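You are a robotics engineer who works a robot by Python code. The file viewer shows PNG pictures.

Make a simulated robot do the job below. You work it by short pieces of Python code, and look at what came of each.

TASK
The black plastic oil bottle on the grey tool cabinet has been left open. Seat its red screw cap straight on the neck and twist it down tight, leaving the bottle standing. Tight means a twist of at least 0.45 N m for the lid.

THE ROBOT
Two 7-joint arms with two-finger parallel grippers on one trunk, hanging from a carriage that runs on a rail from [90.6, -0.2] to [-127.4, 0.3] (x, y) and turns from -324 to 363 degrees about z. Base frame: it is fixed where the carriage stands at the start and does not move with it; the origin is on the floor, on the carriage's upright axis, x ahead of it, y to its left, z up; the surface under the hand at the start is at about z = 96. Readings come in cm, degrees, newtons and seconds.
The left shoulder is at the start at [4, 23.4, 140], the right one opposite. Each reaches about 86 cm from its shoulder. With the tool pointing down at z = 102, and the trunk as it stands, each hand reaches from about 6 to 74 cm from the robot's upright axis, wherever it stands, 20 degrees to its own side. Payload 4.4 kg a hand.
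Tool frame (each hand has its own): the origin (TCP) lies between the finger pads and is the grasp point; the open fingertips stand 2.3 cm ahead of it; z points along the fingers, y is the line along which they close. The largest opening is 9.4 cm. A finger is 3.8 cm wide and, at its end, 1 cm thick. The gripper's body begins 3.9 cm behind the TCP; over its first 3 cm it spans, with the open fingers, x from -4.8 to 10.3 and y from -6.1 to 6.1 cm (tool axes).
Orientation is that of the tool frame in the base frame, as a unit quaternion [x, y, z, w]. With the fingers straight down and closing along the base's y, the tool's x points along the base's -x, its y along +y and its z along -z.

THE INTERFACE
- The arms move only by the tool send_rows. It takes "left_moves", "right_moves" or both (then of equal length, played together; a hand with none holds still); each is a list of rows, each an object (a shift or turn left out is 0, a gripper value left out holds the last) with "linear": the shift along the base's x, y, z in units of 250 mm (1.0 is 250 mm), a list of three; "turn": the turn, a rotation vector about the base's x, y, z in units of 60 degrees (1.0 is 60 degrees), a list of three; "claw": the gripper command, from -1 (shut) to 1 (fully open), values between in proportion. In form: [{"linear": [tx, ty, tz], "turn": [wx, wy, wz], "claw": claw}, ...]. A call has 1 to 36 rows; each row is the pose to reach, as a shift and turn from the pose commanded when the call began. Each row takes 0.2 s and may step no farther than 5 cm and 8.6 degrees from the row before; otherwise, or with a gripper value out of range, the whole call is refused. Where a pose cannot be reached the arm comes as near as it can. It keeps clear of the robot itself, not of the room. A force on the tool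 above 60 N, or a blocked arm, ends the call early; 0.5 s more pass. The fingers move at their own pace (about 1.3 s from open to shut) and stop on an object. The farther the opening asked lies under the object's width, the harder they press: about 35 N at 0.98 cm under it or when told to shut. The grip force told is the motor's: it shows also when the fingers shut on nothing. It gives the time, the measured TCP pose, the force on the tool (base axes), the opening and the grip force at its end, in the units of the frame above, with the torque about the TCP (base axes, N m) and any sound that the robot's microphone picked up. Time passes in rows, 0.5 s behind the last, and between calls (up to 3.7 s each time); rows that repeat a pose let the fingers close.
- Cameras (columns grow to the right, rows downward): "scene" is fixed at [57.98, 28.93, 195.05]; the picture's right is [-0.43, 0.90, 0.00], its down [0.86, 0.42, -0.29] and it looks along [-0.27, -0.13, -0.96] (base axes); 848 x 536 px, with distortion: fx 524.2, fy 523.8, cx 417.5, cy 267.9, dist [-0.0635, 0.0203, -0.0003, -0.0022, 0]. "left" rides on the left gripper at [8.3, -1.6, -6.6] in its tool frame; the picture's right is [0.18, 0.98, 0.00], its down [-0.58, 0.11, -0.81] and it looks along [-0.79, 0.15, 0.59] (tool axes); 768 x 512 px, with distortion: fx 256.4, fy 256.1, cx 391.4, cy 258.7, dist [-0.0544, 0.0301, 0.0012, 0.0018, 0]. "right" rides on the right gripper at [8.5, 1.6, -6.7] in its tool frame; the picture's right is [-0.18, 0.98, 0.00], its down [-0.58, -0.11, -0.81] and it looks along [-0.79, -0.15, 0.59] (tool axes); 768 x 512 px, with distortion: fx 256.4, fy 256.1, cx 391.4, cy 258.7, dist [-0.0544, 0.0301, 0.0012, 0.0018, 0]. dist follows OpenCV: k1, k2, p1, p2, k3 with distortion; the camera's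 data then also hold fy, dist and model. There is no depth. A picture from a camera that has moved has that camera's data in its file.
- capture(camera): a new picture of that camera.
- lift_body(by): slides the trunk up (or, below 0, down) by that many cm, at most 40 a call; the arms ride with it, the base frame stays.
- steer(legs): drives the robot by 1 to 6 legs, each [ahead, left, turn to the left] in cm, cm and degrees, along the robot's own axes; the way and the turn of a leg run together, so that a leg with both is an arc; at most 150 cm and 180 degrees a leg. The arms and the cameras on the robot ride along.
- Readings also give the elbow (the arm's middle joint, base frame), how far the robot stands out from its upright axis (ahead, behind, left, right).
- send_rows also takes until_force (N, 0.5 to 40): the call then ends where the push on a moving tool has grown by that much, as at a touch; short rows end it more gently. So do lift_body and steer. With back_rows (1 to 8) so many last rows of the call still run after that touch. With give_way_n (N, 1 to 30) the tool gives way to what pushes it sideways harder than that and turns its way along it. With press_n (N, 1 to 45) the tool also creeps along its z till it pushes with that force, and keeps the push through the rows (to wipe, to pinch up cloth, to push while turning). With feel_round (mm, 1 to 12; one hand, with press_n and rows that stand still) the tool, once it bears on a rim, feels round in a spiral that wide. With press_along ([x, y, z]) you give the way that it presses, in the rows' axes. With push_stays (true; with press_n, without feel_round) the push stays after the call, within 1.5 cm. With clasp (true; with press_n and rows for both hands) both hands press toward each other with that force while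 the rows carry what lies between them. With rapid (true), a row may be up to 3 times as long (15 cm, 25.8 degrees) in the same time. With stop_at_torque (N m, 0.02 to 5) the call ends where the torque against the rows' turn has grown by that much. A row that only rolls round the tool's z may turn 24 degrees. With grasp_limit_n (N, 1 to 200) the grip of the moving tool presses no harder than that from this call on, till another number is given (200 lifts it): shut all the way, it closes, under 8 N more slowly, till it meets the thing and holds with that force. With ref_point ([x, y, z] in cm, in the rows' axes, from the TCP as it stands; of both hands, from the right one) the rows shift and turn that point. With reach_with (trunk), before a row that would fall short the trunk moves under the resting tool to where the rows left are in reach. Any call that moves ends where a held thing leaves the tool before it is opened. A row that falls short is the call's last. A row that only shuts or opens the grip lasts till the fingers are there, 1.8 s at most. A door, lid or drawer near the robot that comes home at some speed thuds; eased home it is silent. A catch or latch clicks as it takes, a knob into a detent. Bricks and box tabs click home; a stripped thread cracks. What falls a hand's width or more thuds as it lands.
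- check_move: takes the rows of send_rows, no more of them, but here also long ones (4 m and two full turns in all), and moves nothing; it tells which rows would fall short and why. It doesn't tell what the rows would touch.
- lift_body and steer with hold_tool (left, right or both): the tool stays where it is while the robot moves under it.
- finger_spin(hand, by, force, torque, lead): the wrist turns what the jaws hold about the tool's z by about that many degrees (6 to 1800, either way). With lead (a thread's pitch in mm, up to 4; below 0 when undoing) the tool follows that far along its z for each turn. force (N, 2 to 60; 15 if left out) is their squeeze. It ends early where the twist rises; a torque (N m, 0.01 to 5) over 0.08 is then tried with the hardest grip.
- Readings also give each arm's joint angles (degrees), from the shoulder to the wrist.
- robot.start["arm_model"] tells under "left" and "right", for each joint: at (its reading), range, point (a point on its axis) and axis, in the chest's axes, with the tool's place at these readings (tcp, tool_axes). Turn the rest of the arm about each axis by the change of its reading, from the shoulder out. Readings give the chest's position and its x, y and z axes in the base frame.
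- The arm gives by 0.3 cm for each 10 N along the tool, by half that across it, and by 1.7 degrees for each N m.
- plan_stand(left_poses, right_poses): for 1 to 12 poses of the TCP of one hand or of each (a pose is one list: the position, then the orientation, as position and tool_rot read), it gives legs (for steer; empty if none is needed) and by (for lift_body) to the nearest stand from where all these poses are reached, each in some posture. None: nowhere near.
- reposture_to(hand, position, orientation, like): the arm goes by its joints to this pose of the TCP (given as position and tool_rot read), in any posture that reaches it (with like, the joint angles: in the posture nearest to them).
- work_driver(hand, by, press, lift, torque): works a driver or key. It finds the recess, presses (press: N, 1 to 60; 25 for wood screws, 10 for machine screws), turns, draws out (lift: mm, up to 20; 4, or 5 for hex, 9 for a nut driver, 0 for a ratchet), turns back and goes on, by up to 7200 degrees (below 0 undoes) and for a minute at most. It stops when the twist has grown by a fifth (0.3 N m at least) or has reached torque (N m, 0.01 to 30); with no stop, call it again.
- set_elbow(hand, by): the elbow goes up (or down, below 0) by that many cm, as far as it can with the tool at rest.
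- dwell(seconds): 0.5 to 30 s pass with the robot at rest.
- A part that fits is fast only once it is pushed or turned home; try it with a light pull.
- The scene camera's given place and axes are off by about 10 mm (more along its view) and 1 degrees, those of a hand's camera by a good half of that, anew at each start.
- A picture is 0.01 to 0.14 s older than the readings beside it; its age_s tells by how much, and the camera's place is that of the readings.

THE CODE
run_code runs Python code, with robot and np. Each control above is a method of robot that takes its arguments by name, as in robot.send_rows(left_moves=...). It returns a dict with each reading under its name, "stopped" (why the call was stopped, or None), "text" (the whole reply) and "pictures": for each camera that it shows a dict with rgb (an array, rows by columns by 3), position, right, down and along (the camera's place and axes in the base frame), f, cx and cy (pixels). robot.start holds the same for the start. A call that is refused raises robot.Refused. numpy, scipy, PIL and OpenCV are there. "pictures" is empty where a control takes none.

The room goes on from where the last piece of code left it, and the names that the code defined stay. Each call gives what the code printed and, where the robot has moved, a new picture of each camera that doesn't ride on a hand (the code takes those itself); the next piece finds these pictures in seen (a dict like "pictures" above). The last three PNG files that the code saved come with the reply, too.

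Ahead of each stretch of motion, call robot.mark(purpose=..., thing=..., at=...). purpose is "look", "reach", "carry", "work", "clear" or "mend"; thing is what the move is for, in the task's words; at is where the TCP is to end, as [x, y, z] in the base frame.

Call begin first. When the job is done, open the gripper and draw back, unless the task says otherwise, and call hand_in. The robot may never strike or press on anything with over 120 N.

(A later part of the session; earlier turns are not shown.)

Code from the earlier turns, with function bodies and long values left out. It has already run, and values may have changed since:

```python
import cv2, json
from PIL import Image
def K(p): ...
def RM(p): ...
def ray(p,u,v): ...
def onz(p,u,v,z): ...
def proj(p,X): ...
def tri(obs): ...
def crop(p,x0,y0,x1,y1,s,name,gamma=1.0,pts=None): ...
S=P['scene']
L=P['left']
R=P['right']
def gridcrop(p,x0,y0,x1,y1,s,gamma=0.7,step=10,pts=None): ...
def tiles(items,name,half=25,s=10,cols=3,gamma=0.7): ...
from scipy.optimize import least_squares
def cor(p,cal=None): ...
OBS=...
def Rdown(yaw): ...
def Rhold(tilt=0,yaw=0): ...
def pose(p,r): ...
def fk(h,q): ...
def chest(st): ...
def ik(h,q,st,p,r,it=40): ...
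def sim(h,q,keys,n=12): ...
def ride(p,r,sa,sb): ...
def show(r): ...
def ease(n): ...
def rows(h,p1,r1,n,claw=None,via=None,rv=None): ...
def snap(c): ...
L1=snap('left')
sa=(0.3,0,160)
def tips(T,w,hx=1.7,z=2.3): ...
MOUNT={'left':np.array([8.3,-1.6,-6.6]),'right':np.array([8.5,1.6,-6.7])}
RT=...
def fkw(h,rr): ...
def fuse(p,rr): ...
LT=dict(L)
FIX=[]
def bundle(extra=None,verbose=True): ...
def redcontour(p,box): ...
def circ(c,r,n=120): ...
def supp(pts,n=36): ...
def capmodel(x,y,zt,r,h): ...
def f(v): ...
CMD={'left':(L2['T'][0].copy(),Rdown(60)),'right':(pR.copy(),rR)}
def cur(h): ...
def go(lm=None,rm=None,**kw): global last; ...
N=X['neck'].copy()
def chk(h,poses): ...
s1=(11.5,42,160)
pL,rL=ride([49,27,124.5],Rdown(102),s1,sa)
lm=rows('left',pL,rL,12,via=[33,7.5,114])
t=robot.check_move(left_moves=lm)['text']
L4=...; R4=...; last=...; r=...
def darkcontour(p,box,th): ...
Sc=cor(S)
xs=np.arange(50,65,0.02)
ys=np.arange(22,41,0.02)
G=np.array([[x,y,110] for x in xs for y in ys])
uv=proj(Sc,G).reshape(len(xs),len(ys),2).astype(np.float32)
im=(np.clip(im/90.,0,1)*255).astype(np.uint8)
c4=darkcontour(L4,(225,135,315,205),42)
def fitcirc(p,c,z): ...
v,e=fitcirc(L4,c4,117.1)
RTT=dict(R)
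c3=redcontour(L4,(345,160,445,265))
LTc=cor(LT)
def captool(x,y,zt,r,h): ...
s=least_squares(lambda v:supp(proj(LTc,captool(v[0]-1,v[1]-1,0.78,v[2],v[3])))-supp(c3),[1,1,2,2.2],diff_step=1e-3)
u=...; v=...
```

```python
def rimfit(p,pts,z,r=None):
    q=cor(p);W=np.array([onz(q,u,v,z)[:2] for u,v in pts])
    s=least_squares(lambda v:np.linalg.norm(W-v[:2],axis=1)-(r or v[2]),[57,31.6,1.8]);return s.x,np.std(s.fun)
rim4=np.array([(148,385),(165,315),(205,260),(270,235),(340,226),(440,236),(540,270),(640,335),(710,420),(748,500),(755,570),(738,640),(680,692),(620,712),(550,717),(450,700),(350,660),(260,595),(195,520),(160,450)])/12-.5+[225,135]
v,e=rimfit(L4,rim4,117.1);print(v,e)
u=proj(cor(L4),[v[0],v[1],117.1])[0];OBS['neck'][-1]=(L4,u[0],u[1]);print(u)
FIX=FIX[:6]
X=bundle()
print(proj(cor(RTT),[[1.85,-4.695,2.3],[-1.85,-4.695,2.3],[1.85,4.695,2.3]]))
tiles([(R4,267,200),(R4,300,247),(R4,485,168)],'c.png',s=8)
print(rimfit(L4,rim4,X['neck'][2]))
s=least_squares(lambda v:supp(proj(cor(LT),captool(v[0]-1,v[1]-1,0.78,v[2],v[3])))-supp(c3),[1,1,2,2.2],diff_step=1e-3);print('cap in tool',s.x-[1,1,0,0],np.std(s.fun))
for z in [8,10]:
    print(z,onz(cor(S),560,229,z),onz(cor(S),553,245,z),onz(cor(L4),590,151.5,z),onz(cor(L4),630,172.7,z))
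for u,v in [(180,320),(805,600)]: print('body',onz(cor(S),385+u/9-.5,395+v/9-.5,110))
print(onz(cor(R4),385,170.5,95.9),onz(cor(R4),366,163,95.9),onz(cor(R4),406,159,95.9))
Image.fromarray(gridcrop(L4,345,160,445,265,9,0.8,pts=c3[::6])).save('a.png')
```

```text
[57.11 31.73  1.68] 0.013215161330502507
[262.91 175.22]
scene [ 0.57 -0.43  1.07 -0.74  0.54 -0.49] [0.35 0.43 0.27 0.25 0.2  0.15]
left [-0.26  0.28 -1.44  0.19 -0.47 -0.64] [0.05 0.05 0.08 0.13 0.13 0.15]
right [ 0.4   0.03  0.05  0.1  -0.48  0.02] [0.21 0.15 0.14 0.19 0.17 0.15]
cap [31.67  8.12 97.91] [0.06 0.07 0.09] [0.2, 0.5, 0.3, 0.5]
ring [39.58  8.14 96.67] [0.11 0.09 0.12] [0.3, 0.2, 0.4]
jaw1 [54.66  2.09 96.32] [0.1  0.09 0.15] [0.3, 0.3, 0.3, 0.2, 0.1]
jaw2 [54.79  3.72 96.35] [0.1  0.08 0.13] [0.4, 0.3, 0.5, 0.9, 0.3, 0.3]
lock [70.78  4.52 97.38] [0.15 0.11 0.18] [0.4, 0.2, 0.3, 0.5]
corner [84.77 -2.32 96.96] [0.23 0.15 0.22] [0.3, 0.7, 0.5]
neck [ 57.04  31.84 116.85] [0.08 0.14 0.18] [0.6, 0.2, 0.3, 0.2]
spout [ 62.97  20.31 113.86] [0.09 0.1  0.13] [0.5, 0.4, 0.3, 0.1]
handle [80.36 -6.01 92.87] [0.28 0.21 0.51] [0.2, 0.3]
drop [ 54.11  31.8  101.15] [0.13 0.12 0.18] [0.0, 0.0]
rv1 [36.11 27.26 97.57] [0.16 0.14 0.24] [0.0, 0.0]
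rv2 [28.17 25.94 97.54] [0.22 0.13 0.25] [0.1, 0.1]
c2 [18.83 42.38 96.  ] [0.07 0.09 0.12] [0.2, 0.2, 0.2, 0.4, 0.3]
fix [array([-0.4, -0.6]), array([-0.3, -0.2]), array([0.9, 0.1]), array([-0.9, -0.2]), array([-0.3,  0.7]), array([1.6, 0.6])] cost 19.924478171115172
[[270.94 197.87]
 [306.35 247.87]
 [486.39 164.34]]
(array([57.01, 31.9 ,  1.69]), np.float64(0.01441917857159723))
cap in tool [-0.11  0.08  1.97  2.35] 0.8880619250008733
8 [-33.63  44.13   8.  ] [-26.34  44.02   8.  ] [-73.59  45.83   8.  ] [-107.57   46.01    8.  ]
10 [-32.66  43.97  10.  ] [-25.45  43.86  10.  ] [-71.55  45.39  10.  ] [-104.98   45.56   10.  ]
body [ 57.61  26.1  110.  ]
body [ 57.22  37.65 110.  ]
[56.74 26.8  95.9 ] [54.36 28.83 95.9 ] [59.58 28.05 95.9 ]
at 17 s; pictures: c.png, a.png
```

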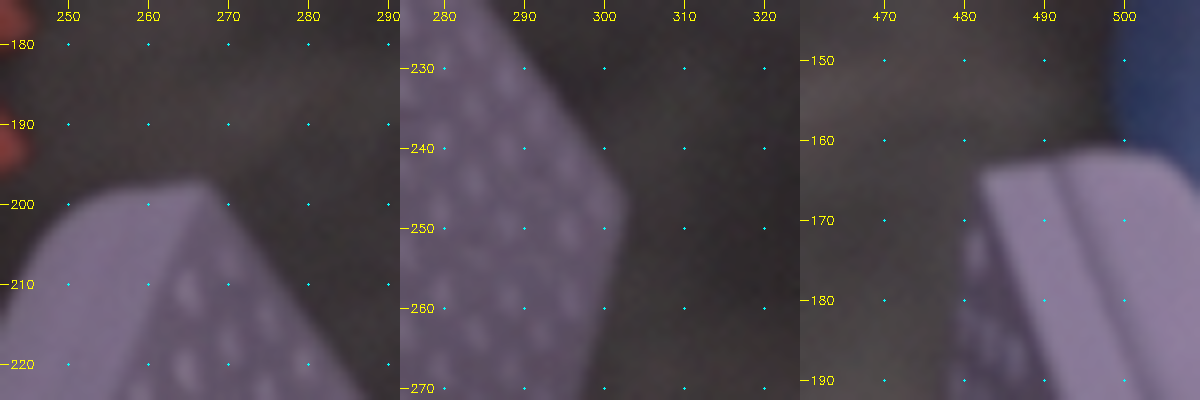

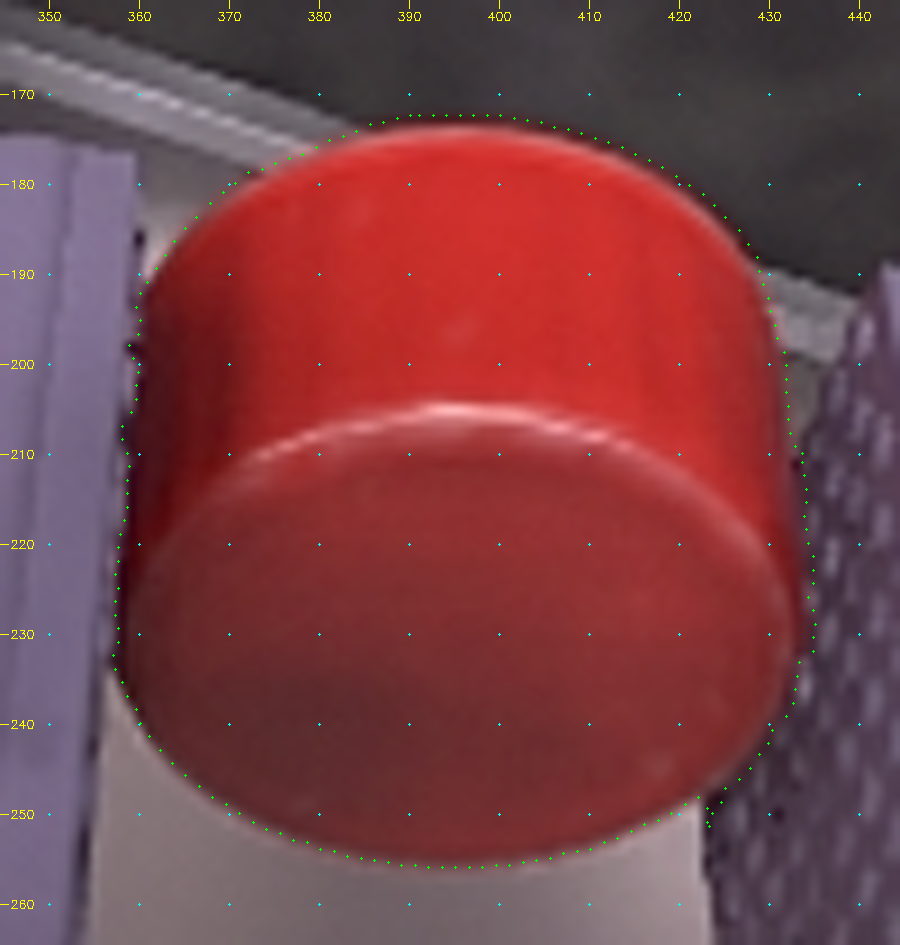

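```python
N=np.array([57.03,31.85,116.85])
lm=rows('left',[N[0],N[1],124.3],Rdown(150),12,via=[53,30,124.8])
rm=rows('right',[57.15,28.5,104],Rhold(10,1.7),12,via=[57.5,14,104.5])
t=robot.check_move(left_moves=lm,right_moves=rm)['text'];print(t)
assert t.startswith('every')
robot.mark(purpose='reach',thing='black plastic oil bottle',at=[57.15,28.5,104])
r=go(lm,rm)
L5=fuse(snap('left'),last);R5=fuse(snap('right'),last);print(L5['T'][0],R5['T'][0])
Image.fromarray(gridcrop(L5,0,0,768,512,2,0.7,50)).save('a.png');Image.fromarray(gridcrop(R5,0,0,768,512,2,0.7,50)).save('b.png')
```

```text
every row is in reach
stopped: None
time: 20.0
left_position: [56.99, 31.85, 124.34]
left_tool_rot: [0.966, -0.26, 0.0, 0.002]
left_ft_force: [0.1, 0.8, 0.2]
left_wrist_torque: [-0.02, 0.01, 0.01]
left_grip_width: 3.85
left_grasp_force: 34.9
left_joint angles: [40.5, -15.6, -31.4, 64.2, 10.1, -106.0, 144.4]
left_elbow: [25.01, 28.13, 134.51]
right_position: [57.23, 28.43, 104.04]
right_tool_rot: [0.533, 0.55, 0.448, -0.461]
right_ft_force: [-0.3, 0.4, -0.1]
right_wrist_torque: [0.04, 0.04, 0.01]
right_grip_width: 9.39
right_grasp_force: 0.2
right_joint angles: [15.8, 10.9, -30.4, 51.4, -45.0, 35.2, -126.4]
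right_elbow: [43.19, -10.36, 124.99]
left joints allow a turn about the tool's z of: [340.0, -20.0]
right joints allow a turn about the tool's z of: [350.0, -50.0]
trunk travel left (down, up): [-73.7, 3.3]
robot x, y, heading: [10.99, -0.24, 42.1]
stands out: [62.0, 9.4, 30.5, 36.6]
chest position: [11.33, 0.01, 159.87]
chest axes: [[0.7443, 0.6678, -0.0001], [-0.6678, 0.7443, -0.0001], [0.0, 0.0002, 1.0]]
[ 57.08  31.8  124.31] [ 57.18  28.43 103.99]
at 20 s; pictures: scene, a.png, b.png
```

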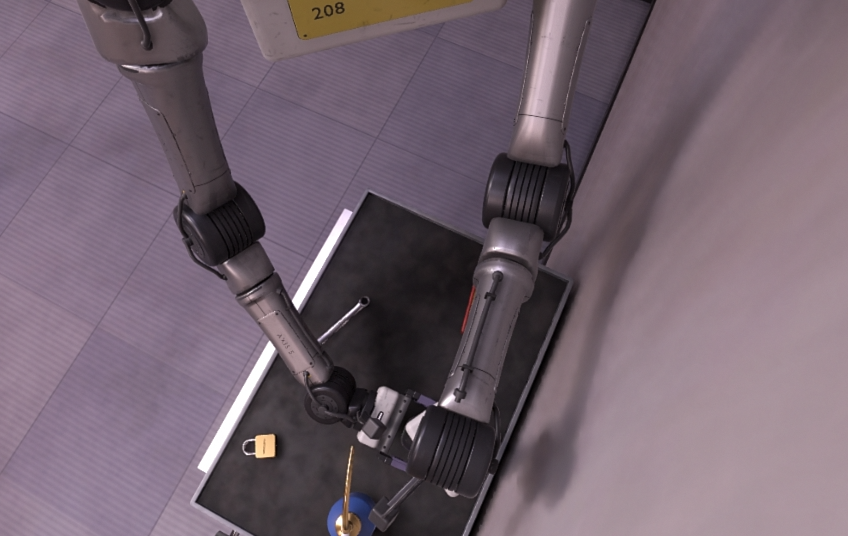

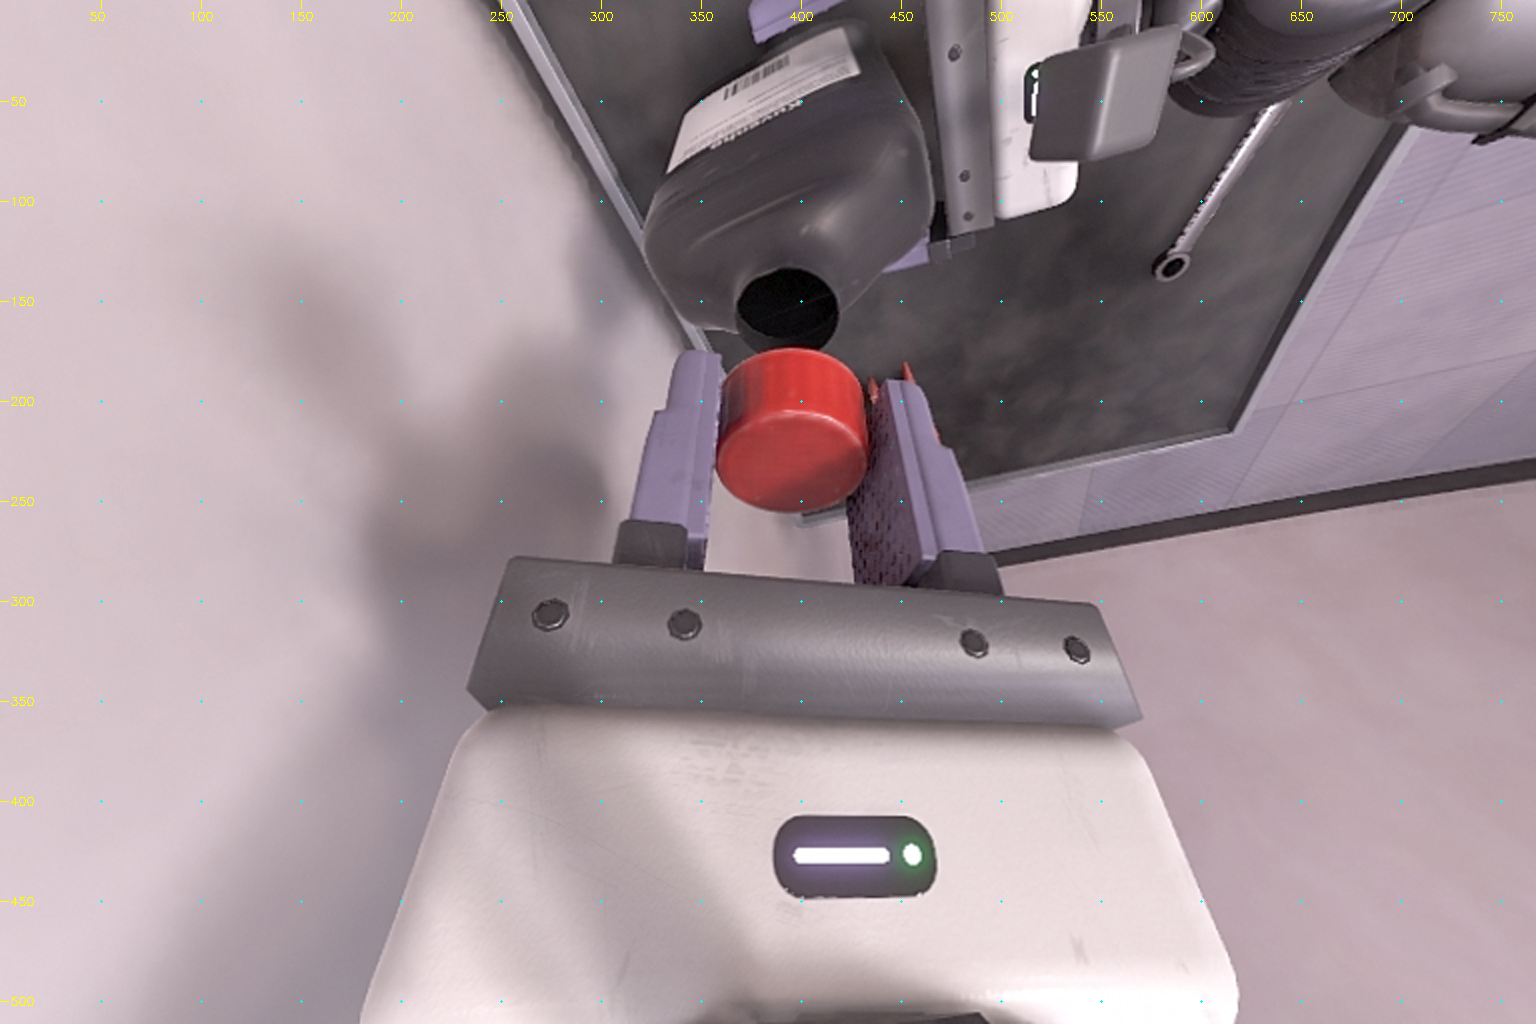

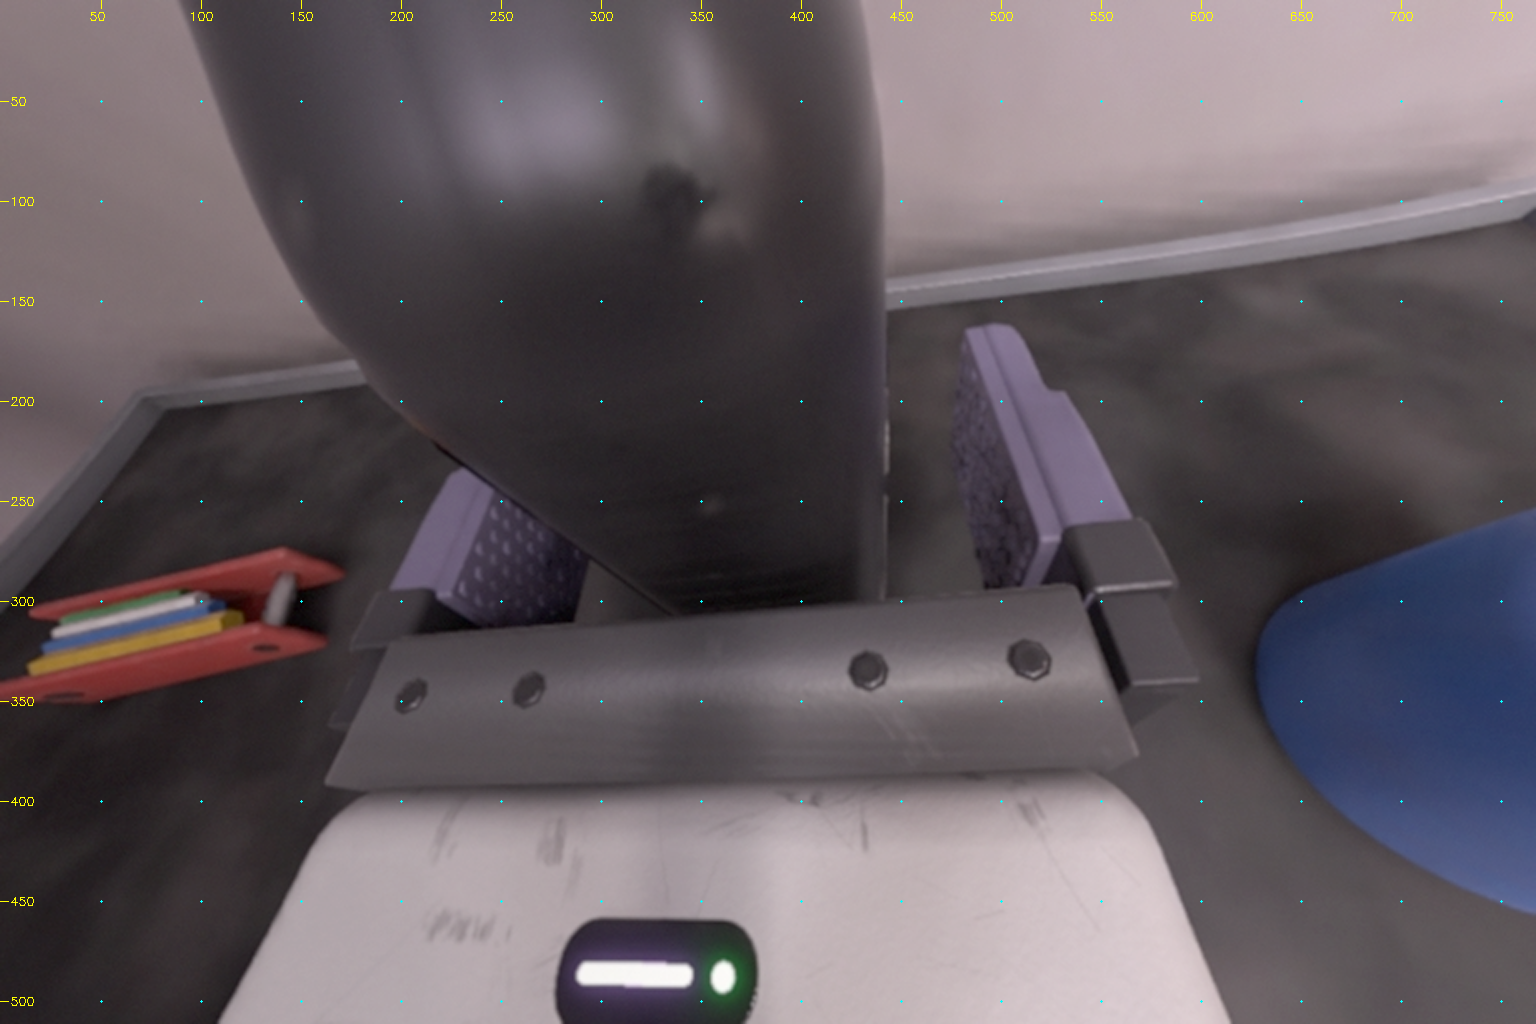

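```python
q=cor(RTT)
for (u,v) in [(443,230),(442,280),(290,274),(240,240)]:
    d=R5['T'][1].apply(ray(q,u+4,v));o=R5['T'][0]+R5['T'][1].apply(q['position'])
    print([(o+d*(y-o[1])/d[1]).round(2) for y in (26.8,27.5,29,30.5)])
def rimpts(p,c,r,a0,a1,n=25,w=0.35):
    q=cor(p);g=cv2.GaussianBlur(p['rgb'].astype(np.float32).mean(2),(0,0),0.5);out=[]
    for a in np.radians(np.linspace(a0,a1,n)):
        rr=np.linspace(r-w,r+w,71);W=np.array(c)+np.outer(rr,[np.cos(a),np.sin(a),0]);uv=proj(q,W).astype(np.float32)
        val=cv2.remap(g,uv[None,:,0],uv[None,:,1],cv2.INTER_CUBIC)[0];k=np.argmax(np.convolve(np.gradient(val),np.ones(5),'same'));out.append(uv[k])
    return np.array(out)
rim5=rimpts(L5,N,1.69,-30-115,-30+115);print(rimfit(L5,rim5,116.85))
Image.fromarray(gridcrop(L5,350,115,440,195,11,0.6,pts=rim5)).save('a.png')
tiles([(L5,585,132),(L5,612,212)],'c.png',s=8,cols=2)
```

```text
[array([ 59.76,  26.8 , 107.8 ]), array([ 59.85,  27.5 , 106.66]), array([ 60.05,  29.  , 104.22]), array([ 60.24,  30.5 , 101.78])]
[array([ 59.79,  26.8 , 104.28]), array([ 59.89,  27.5 , 102.43]), array([60.1 , 29.  , 98.46]), array([60.31, 30.5 , 94.5 ])]
[array([ 54.53,  26.8 , 105.85]), array([ 53.56,  27.5 , 104.31]), array([ 51.48,  29.  , 101.02]), array([49.4 , 30.5 , 97.74])]
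[array([ 54.4 ,  26.8 , 108.29]), array([ 53.4 ,  27.5 , 107.25]), array([ 51.27,  29.  , 105.03]), array([ 49.13,  30.5 , 102.81])]
(array([56.91, 31.8 ,  1.7 ]), np.float64(0.02116714454775506))
at 20 s; pictures: a.png, c.png
```

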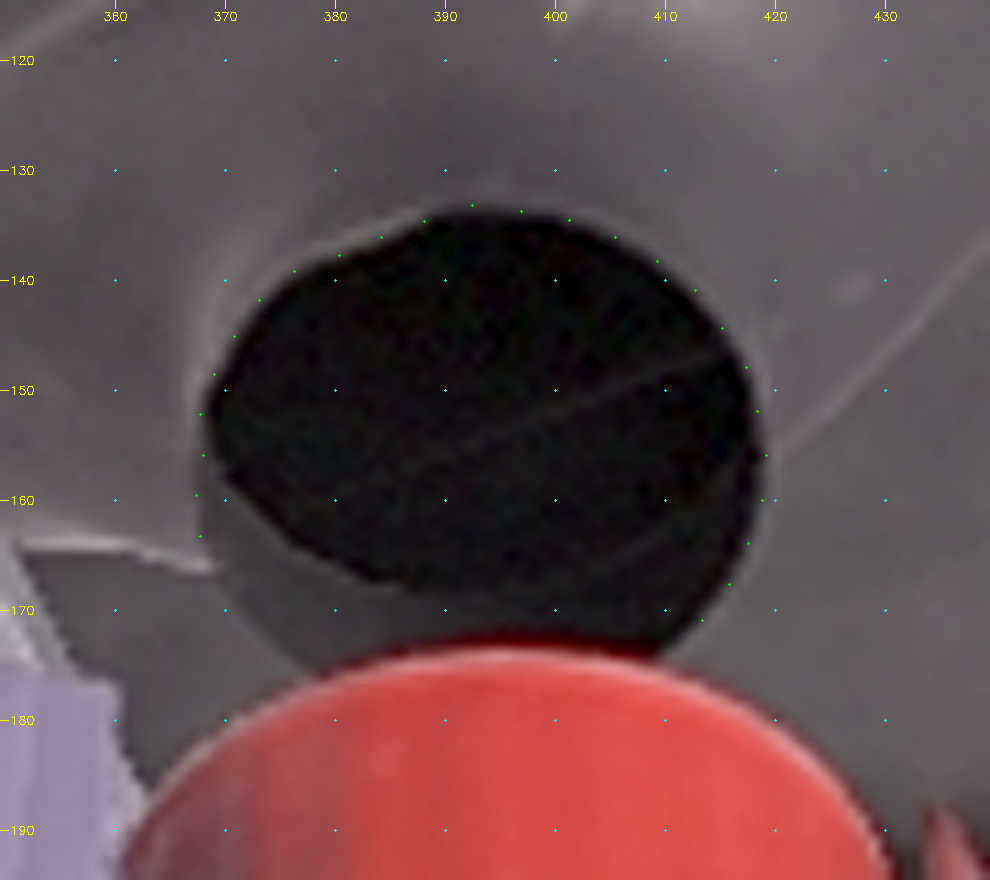

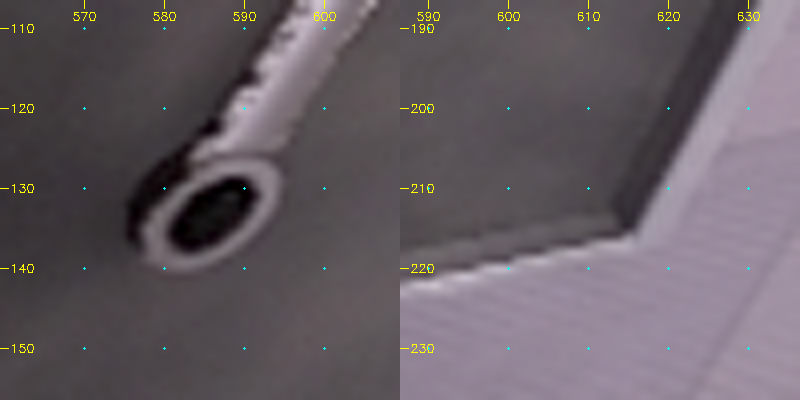

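```python
v,e=rimfit(L5,rim5,116.85);u=proj(cor(L5),[v[0],v[1],116.85])[0];OBS['neck'].append((L5,u[0],u[1]));OBS['ring'].append((L5,586,133.1))
X=bundle()
robot.mark(purpose='reach',thing='black plastic oil bottle',at=[57.15,28.5,104])
r=go(None,[{'claw':-1}],grasp_limit_n=26)
L6=fuse(snap('left'),last);R6=fuse(snap('right'),last);print(L6['T'][0],R6['T'][0])
N=X['neck'].copy()
rim6=rimpts(L6,N,1.69,-30-115,-30+115);print(rimfit(L5,rim5,N[2]),rimfit(L5,rim6,N[2]),rimfit(L6,rim6,N[2]))
Image.fromarray(gridcrop(L6,350,115,440,195,11,0.6,pts=rim6)).save('a.png');Image.fromarray(gridcrop(R6,0,0,768,512,2,0.7,50)).save('b.png')
```

```text
scene [ 0.5  -0.44  1.09 -0.76  0.49 -0.49] [0.3  0.39 0.26 0.24 0.18 0.14]
left [-0.26  0.3  -1.47  0.16 -0.47 -0.61] [0.05 0.04 0.08 0.12 0.11 0.12]
right [ 0.41  0.05  0.06  0.06 -0.46  0.03] [0.2  0.15 0.13 0.19 0.17 0.15]
cap [31.65  8.1  97.95] [0.06 0.06 0.08] [0.1, 0.6, 0.3, 0.5]
ring [39.47  8.2  96.77] [0.08 0.08 0.09] [0.4, 0.3, 0.6, 0.4]
jaw1 [54.62  2.09 96.37] [0.1  0.09 0.13] [0.3, 0.3, 0.3, 0.3, 0.1]
jaw2 [54.75  3.71 96.4 ] [0.09 0.07 0.11] [0.5, 0.2, 0.4, 0.9, 0.2, 0.3]
lock [70.72  4.52 97.42] [0.14 0.1  0.17] [0.4, 0.2, 0.3, 0.5]
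corner [84.7  -2.31 97.  ] [0.21 0.15 0.2 ] [0.3, 0.6, 0.4]
neck [ 57.01  31.79 116.93] [0.06 0.07 0.1 ] [0.6, 0.2, 0.2, 0.1, 0.1]
spout [ 62.94  20.3  113.88] [0.09 0.08 0.12] [0.6, 0.5, 0.4, 0.2]
handle [80.28 -5.99 92.93] [0.26 0.21 0.5 ] [0.3, 0.4]
drop [ 54.1   31.8  101.15] [0.12 0.12 0.18] [0.0, 0.0]
rv1 [36.11 27.23 97.59] [0.15 0.13 0.23] [0.0, 0.0]
rv2 [28.18 25.91 97.56] [0.21 0.13 0.25] [0.2, 0.2]
c2 [18.8  42.37 96.01] [0.07 0.09 0.11] [0.3, 0.1, 0.2, 0.4, 0.4]
fix [array([-0.6, -0.5]), array([-0.4, -0.2]), array([1.1, 0.1]), array([-1. , -0.1]), array([-0.4,  0.7]), array([1.8, 0.7])] cost 21.339602974253676
stopped: None
time: 22.1
left_position: [56.96, 31.87, 124.32]
left_tool_rot: [0.966, -0.26, 0.0, 0.002]
left_ft_force: [-0.3, -0.2, -0.9]
left_mean force: [0.01, -0.06, 0.0]
left_wrist_torque: [0.01, -0.02, 0.0]
left_grip_width: 3.85
left_grasp_force: 35.2
left_joint angles: [40.4, -15.5, -31.5, 64.2, 10.1, -106.0, 144.4]
left_elbow: [25.41, 28.2, 134.4]
right_position: [57.21, 28.47, 104.09]
right_tool_rot: [0.534, 0.55, 0.448, -0.461]
right_ft_force: [0.4, -0.9, 1.0]
right_mean force: [-0.08, -0.08, 0.14]
right_wrist_torque: [-0.07, 0.06, 0.07]
right_grip_width: 5.69
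right_grasp_force: 20.8
right_joint angles: [15.7, 11.0, -30.5, 51.6, -45.0, 35.0, -126.2]
right_elbow: [42.85, -10.64, 125.07]
right joints allow a turn about the tool's z of: [350.0, -50.0]
trunk travel left (down, up): [-73.7, 3.3]
robot x, y, heading: [10.99, -0.24, 42.1]
stands out: [62.0, 9.4, 30.5, 36.6]
chest position: [11.33, 0.01, 159.87]
chest axes: [[0.7443, 0.6679, 0.0], [-0.6679, 0.7443, 0.0], [0.0, 0.0, 1.0]]
[ 57.03  31.82 124.25] [ 57.22  28.45 104.06]
(array([56.97, 31.79,  1.69]), np.float64(0.021142488931464597)) (array([57.  , 31.76,  1.66]), np.float64(0.053847123587998015)) (array([56.98, 31.78,  1.65]), np.float64(0.05365709123587614))
at 22 s; pictures: scene, a.png, b.png
```

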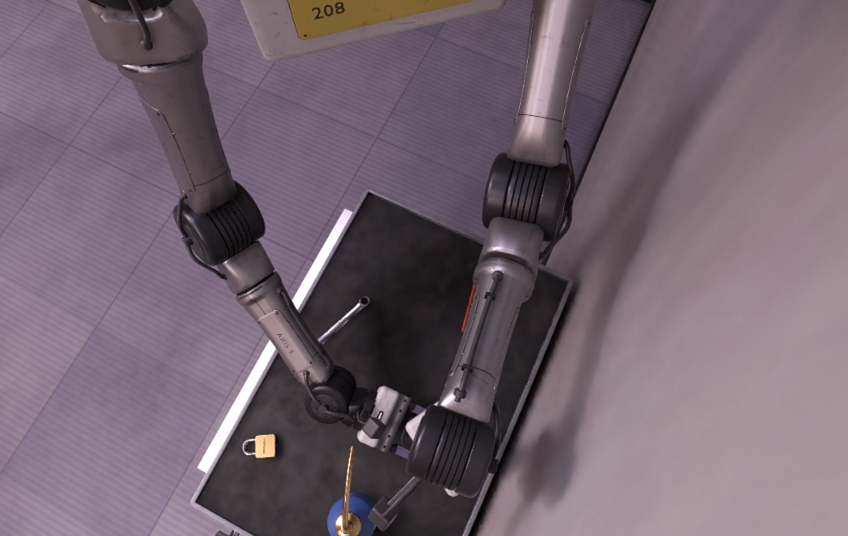

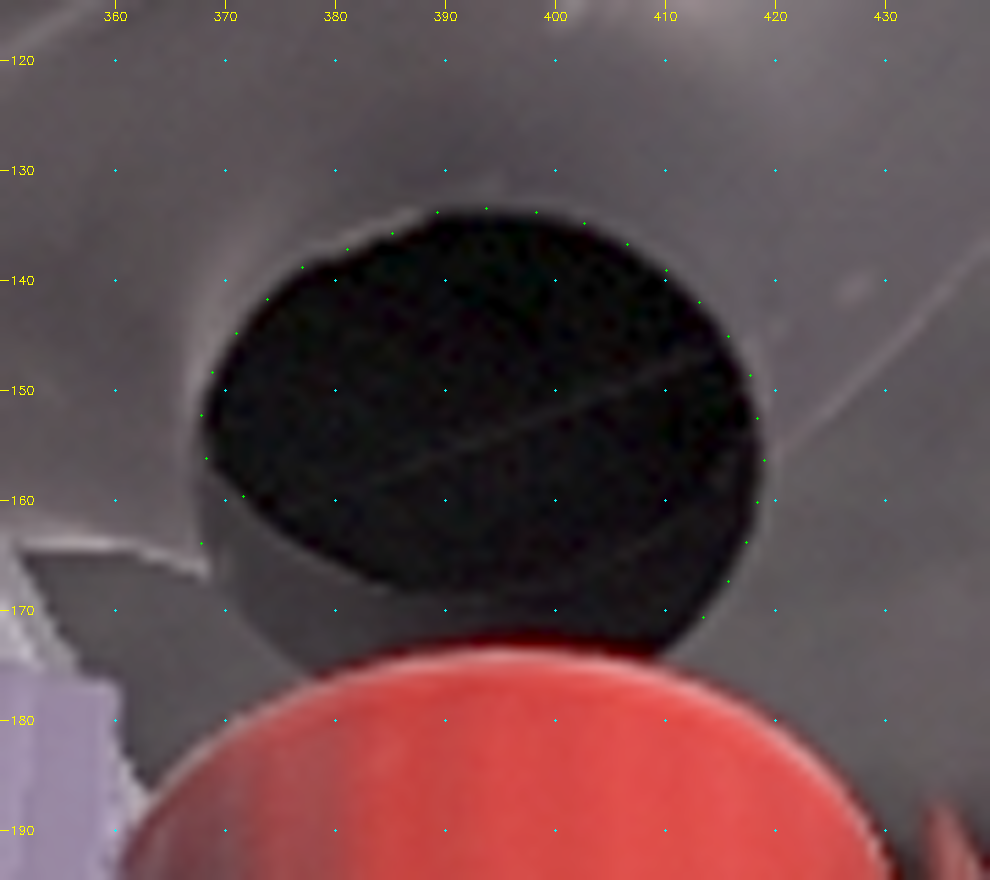

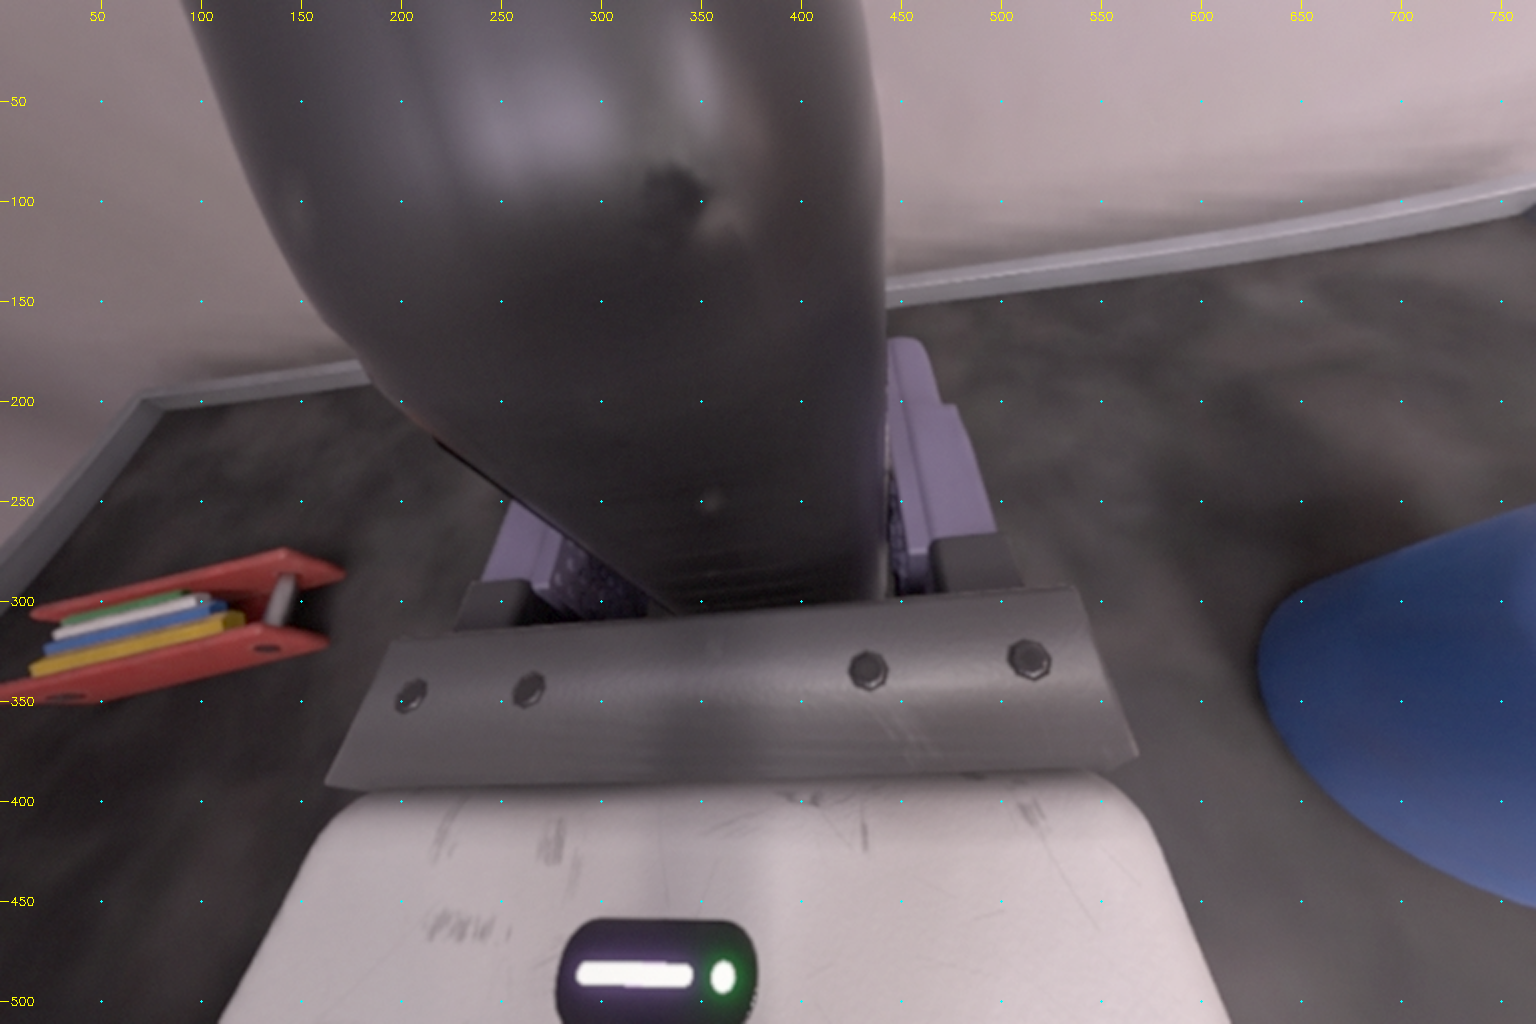

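```python
p0,r0=cur('left');print(p0)
dxy=np.array([-0.01,-0.04])
zs=list(np.arange(123.8,120.2,-0.5))+list(np.arange(120.1,117.55,-0.15))
lm=[{'linear':[float(dxy[0]/25*min(1,(i+1)/5)),float(dxy[1]/25*min(1,(i+1)/5)),float((z-p0[2])/25)]} for i,z in enumerate(zs)]
robot.mark(purpose='carry',thing='red screw cap',at=[57.0,31.8,118.4])
r=go(lm,until_force=3)
L7=fuse(snap('left'),last);print(L7['T'][0],(L7['T'][1]*Rdown(150).inv()).as_rotvec(degrees=True))
Image.fromarray(gridcrop(L7,280,100,520,290,5,0.6,20)).save('a.png')
```

```text
[ 57.03  31.85 124.3 ]
stopped: stopped in row 14 (left hand): the force on the tool changed by as much as was asked; the commanded pose now lies on the row's line, as far along as the tool got
time: 25.5
left_position: [57.02, 31.87, 119.48]
left_tool_rot: [0.966, -0.26, 0.0, 0.001]
left_ft_force: [0.7, -1.0, -0.7]
left_wrist_torque: [0.06, -0.08, 0.04]
left_grip_width: 3.85
left_grasp_force: 35.2
left_joint angles: [38.9, -15.6, -31.7, 58.1, 8.9, -98.7, 143.3]
left_elbow: [24.5, 27.79, 134.05]
right_position: [57.19, 28.44, 104.12]
right_tool_rot: [0.534, 0.55, 0.447, -0.461]
right_ft_force: [0.7, 0.4, 0.7]
right_wrist_torque: [0.01, 0.03, 0.0]
right_grip_width: 5.69
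right_grasp_force: 20.9
right_joint angles: [15.7, 11.0, -30.5, 51.6, -45.0, 35.1, -126.2]
right_elbow: [42.85, -10.64, 125.07]
left joints allow a turn about the tool's z of: [340.0, -20.0]
trunk travel left (down, up): [-73.6, 3.4]
robot x, y, heading: [10.99, -0.24, 42.1]
stands out: [62.0, 9.4, 30.5, 36.6]
chest position: [11.33, 0.01, 159.87]
chest axes: [[0.7443, 0.6679, -0.0001], [-0.6679, 0.7443, 0.0], [0.0, 0.0001, 1.0]]
stopped in row 14 (left hand): the force on the tool changed by as much as was asked; the commanded pose now lies on the row's line, as far along as the tool got
[ 57.05  31.89 119.46] [-0.14 -0.   -0.12]
at 25 s; pictures: scene, a.png
```

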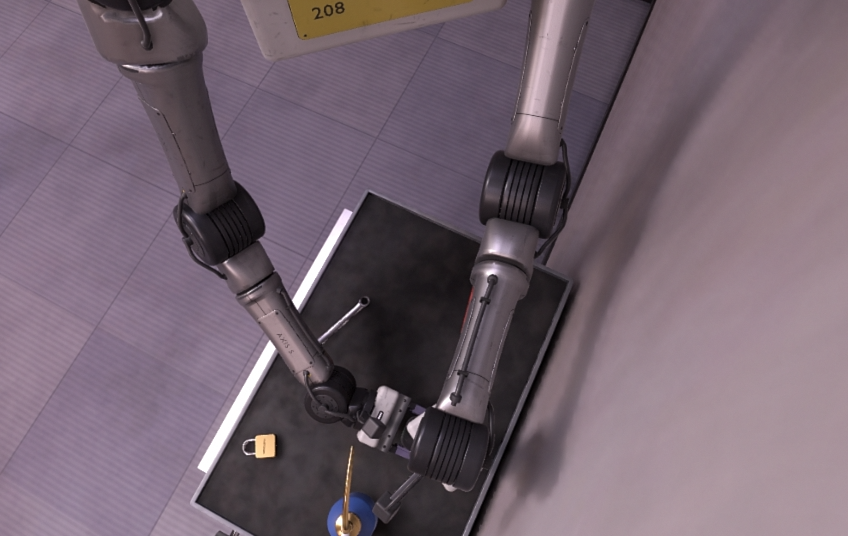

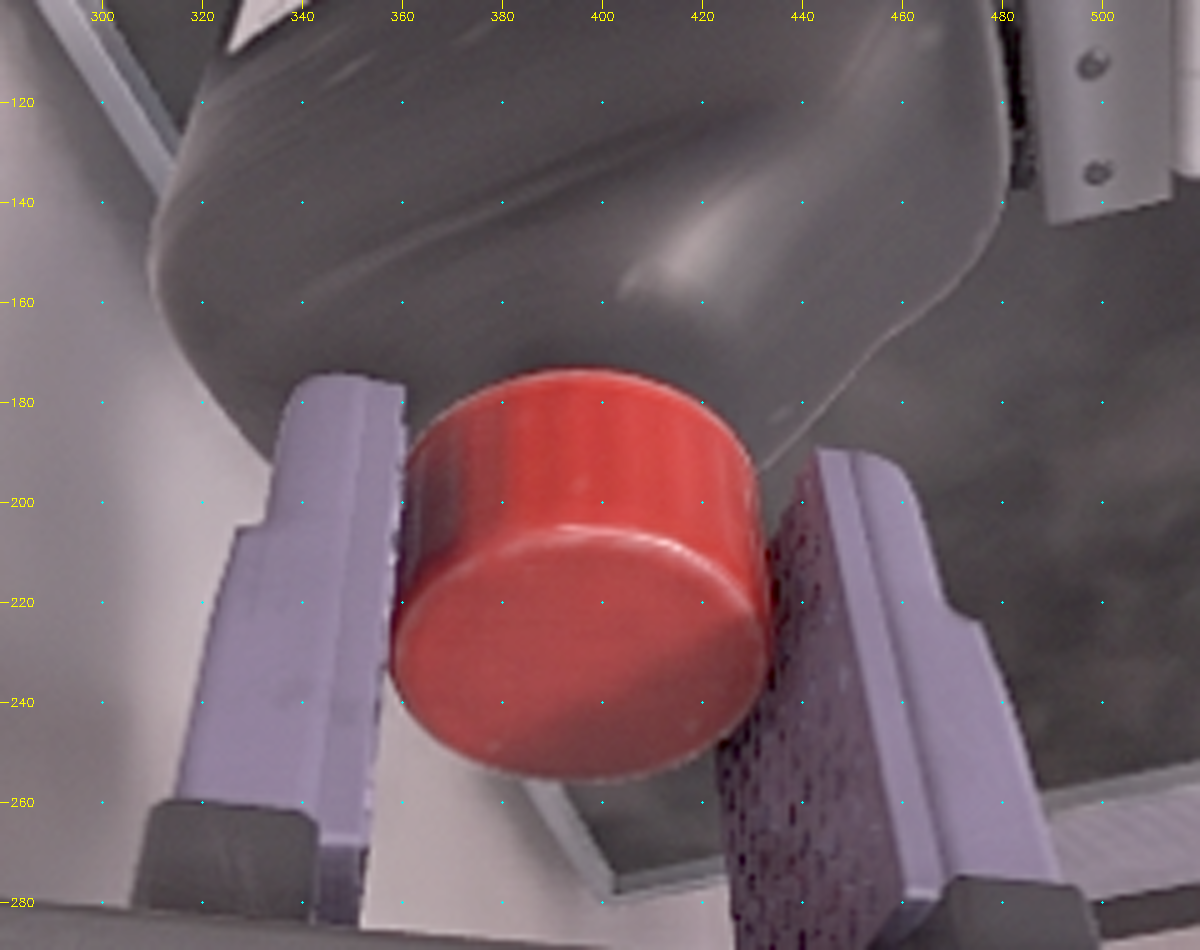

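```python
robot.mark(purpose='work',thing='red screw cap',at=[57.0,31.8,118.4])
r=robot.send_rows(left_moves=[{'linear':[0,0,0]}]*8,press_n=5);show(r);last=r
L8=fuse(snap('left'),last);print(L8['T'][0],(L8['T'][1]*Rdown(150).inv()).as_rotvec(degrees=True))
Image.fromarray(gridcrop(L8,280,100,520,290,5,0.6,20)).save('a.png')
```

```text
stopped: None
time: 27.2
left_position: [57.04, 31.83, 119.55]
left_tool_rot: [0.966, -0.26, -0.001, 0.002]
left_ft_force: [-1.9, -1.6, 5.8]
left_mean force: [-1.69, -1.28, 4.81]
left_wrist_torque: [0.06, 0.05, 0.04]
left_grip_width: 3.85
left_grasp_force: 34.6
left_joint angles: [39.0, -15.8, -31.6, 57.7, 8.9, -98.6, 143.3]
left_elbow: [24.59, 27.46, 133.96]
right_position: [57.22, 28.44, 104.12]
right_tool_rot: [0.534, 0.548, 0.447, -0.463]
right_ft_force: [0.7, -0.8, 0.4]
right_mean force: [0.22, -0.35, 0.45]
right_wrist_torque: [0.03, 0.15, 0.01]
right_grip_width: 5.69
right_grasp_force: 21.1
right_joint angles: [15.8, 11.0, -30.5, 51.5, -45.0, 35.2, -126.0]
right_elbow: [42.85, -10.64, 125.07]
left joints allow a turn about the tool's z of: [340.0, -20.0]
trunk travel left (down, up): [-73.6, 3.4]
robot x, y, heading: [10.99, -0.24, 42.1]
stands out: [62.1, 9.4, 30.5, 36.6]
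chest position: [11.34, 0.02, 159.87]
chest axes: [[0.7443, 0.6679, 0.0001], [-0.6679, 0.7443, 0.0], [-0.0001, 0.0, 1.0]]
[ 57.04  31.82 119.47] [-0.14  0.08 -0.09]
at 27 s; pictures: scene, a.png
```

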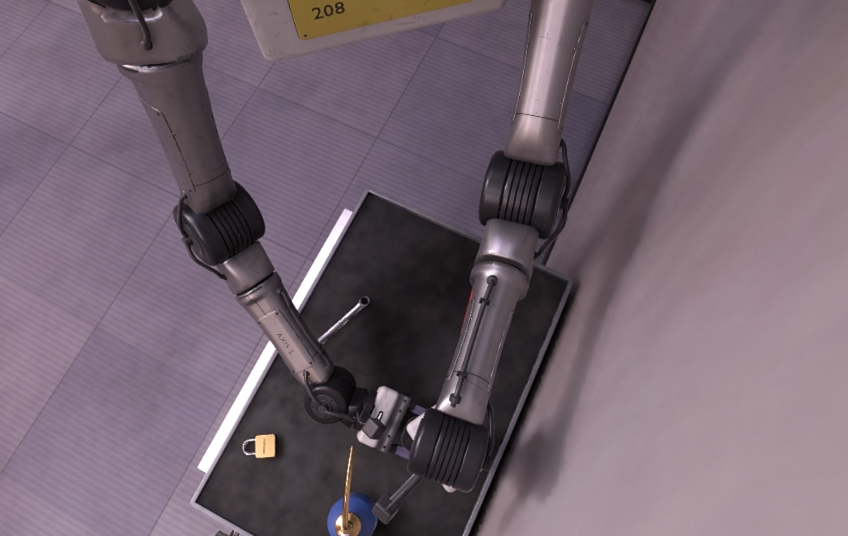

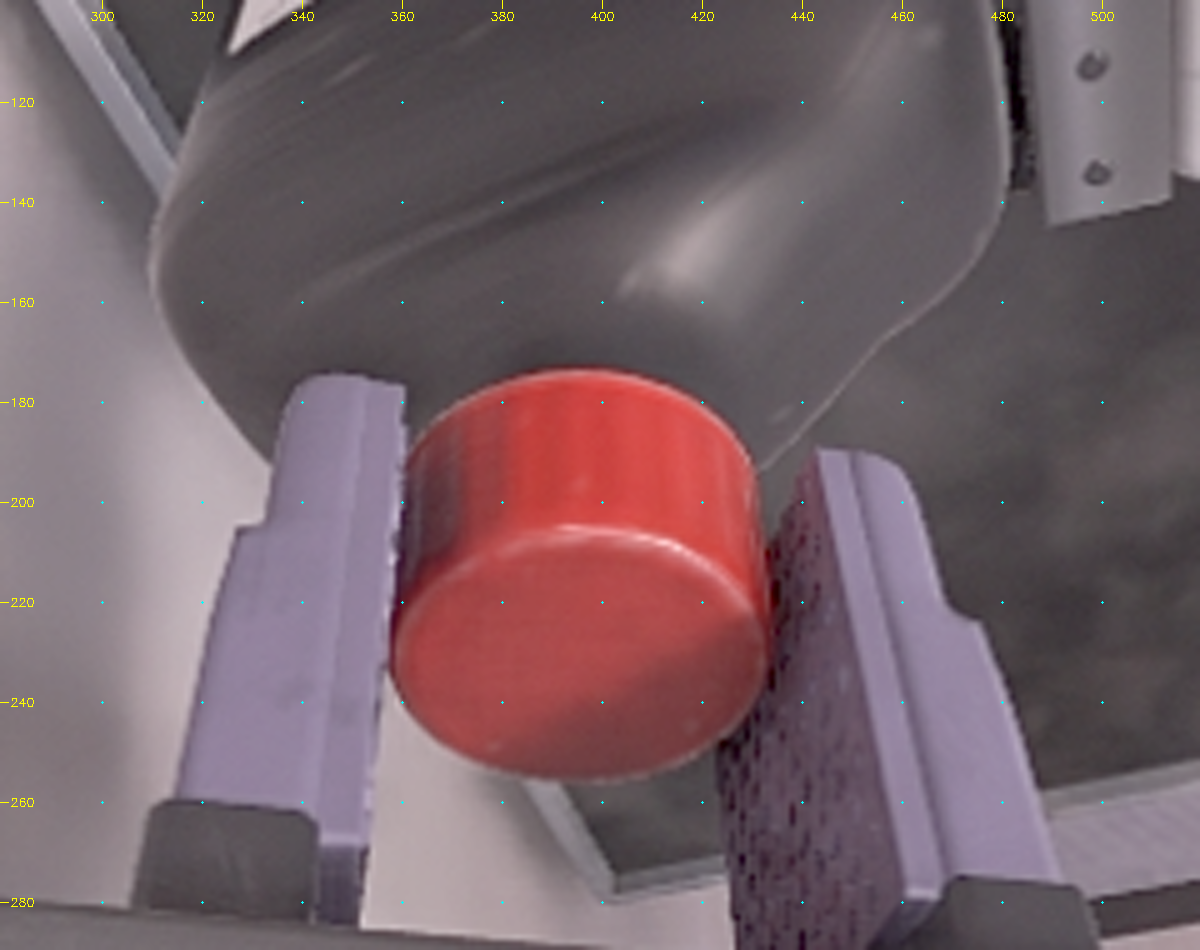

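```python
robot.mark(purpose='work',thing='red screw cap',at=[57.0,31.8,118.4])
r=robot.send_rows(left_moves=[{'linear':[0,0,0]}]*4,press_n=8,feel_round=3);show(r);last=r
L9=fuse(snap('left'),last);print(L9['T'][0],(L9['T'][1]*Rdown(150).inv()).as_rotvec(degrees=True))
Image.fromarray(gridcrop(L9,280,100,520,290,5,0.6,20)).save('a.png')
```

```text
stopped: None
time: 43.8
left_position: [57.09, 32.11, 119.53]
left_tool_rot: [0.965, -0.261, 0.002, 0.001]
left_ft_force: [1.3, -5.5, 9.6]
left_mean force: [-1.28, -0.12, 7.94]
left_wrist_torque: [-0.12, -0.05, 0.06]
left_grip_width: 3.85
left_grasp_force: 35.1
left_joint angles: [38.2, -16.5, -29.6, 58.2, 6.7, -98.7, 141.8]
left_elbow: [24.72, 27.06, 133.84]
right_position: [57.18, 28.52, 104.02]
right_tool_rot: [0.535, 0.551, 0.446, -0.459]
right_ft_force: [-1.3, 2.0, 0.0]
right_mean force: [0.45, -0.26, 0.29]
right_wrist_torque: [-0.17, -0.03, 0.07]
right_grip_width: 5.69
right_grasp_force: 20.4
right_joint angles: [15.9, 11.1, -30.8, 51.7, -45.2, 34.7, -125.8]
right_elbow: [43.12, -10.45, 125.09]
left joints allow a turn about the tool's z of: [340.0, -10.0]
the left tool went since the first touch: [-0.06, 0.12, 0.0]
trunk travel left (down, up): [-73.6, 3.4]
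robot x, y, heading: [10.99, -0.25, 42.1]
stands out: [62.0, 9.4, 30.5, 36.7]
chest position: [11.35, 0.02, 159.87]
chest axes: [[0.7443, 0.6679, 0.0003], [-0.6679, 0.7443, -0.0001], [-0.0003, -0.0001, 1.0]]
[ 57.01  32.03 119.47] [-0.16 -0.23 -0.27]
at 44 s; pictures: scene, a.png
```

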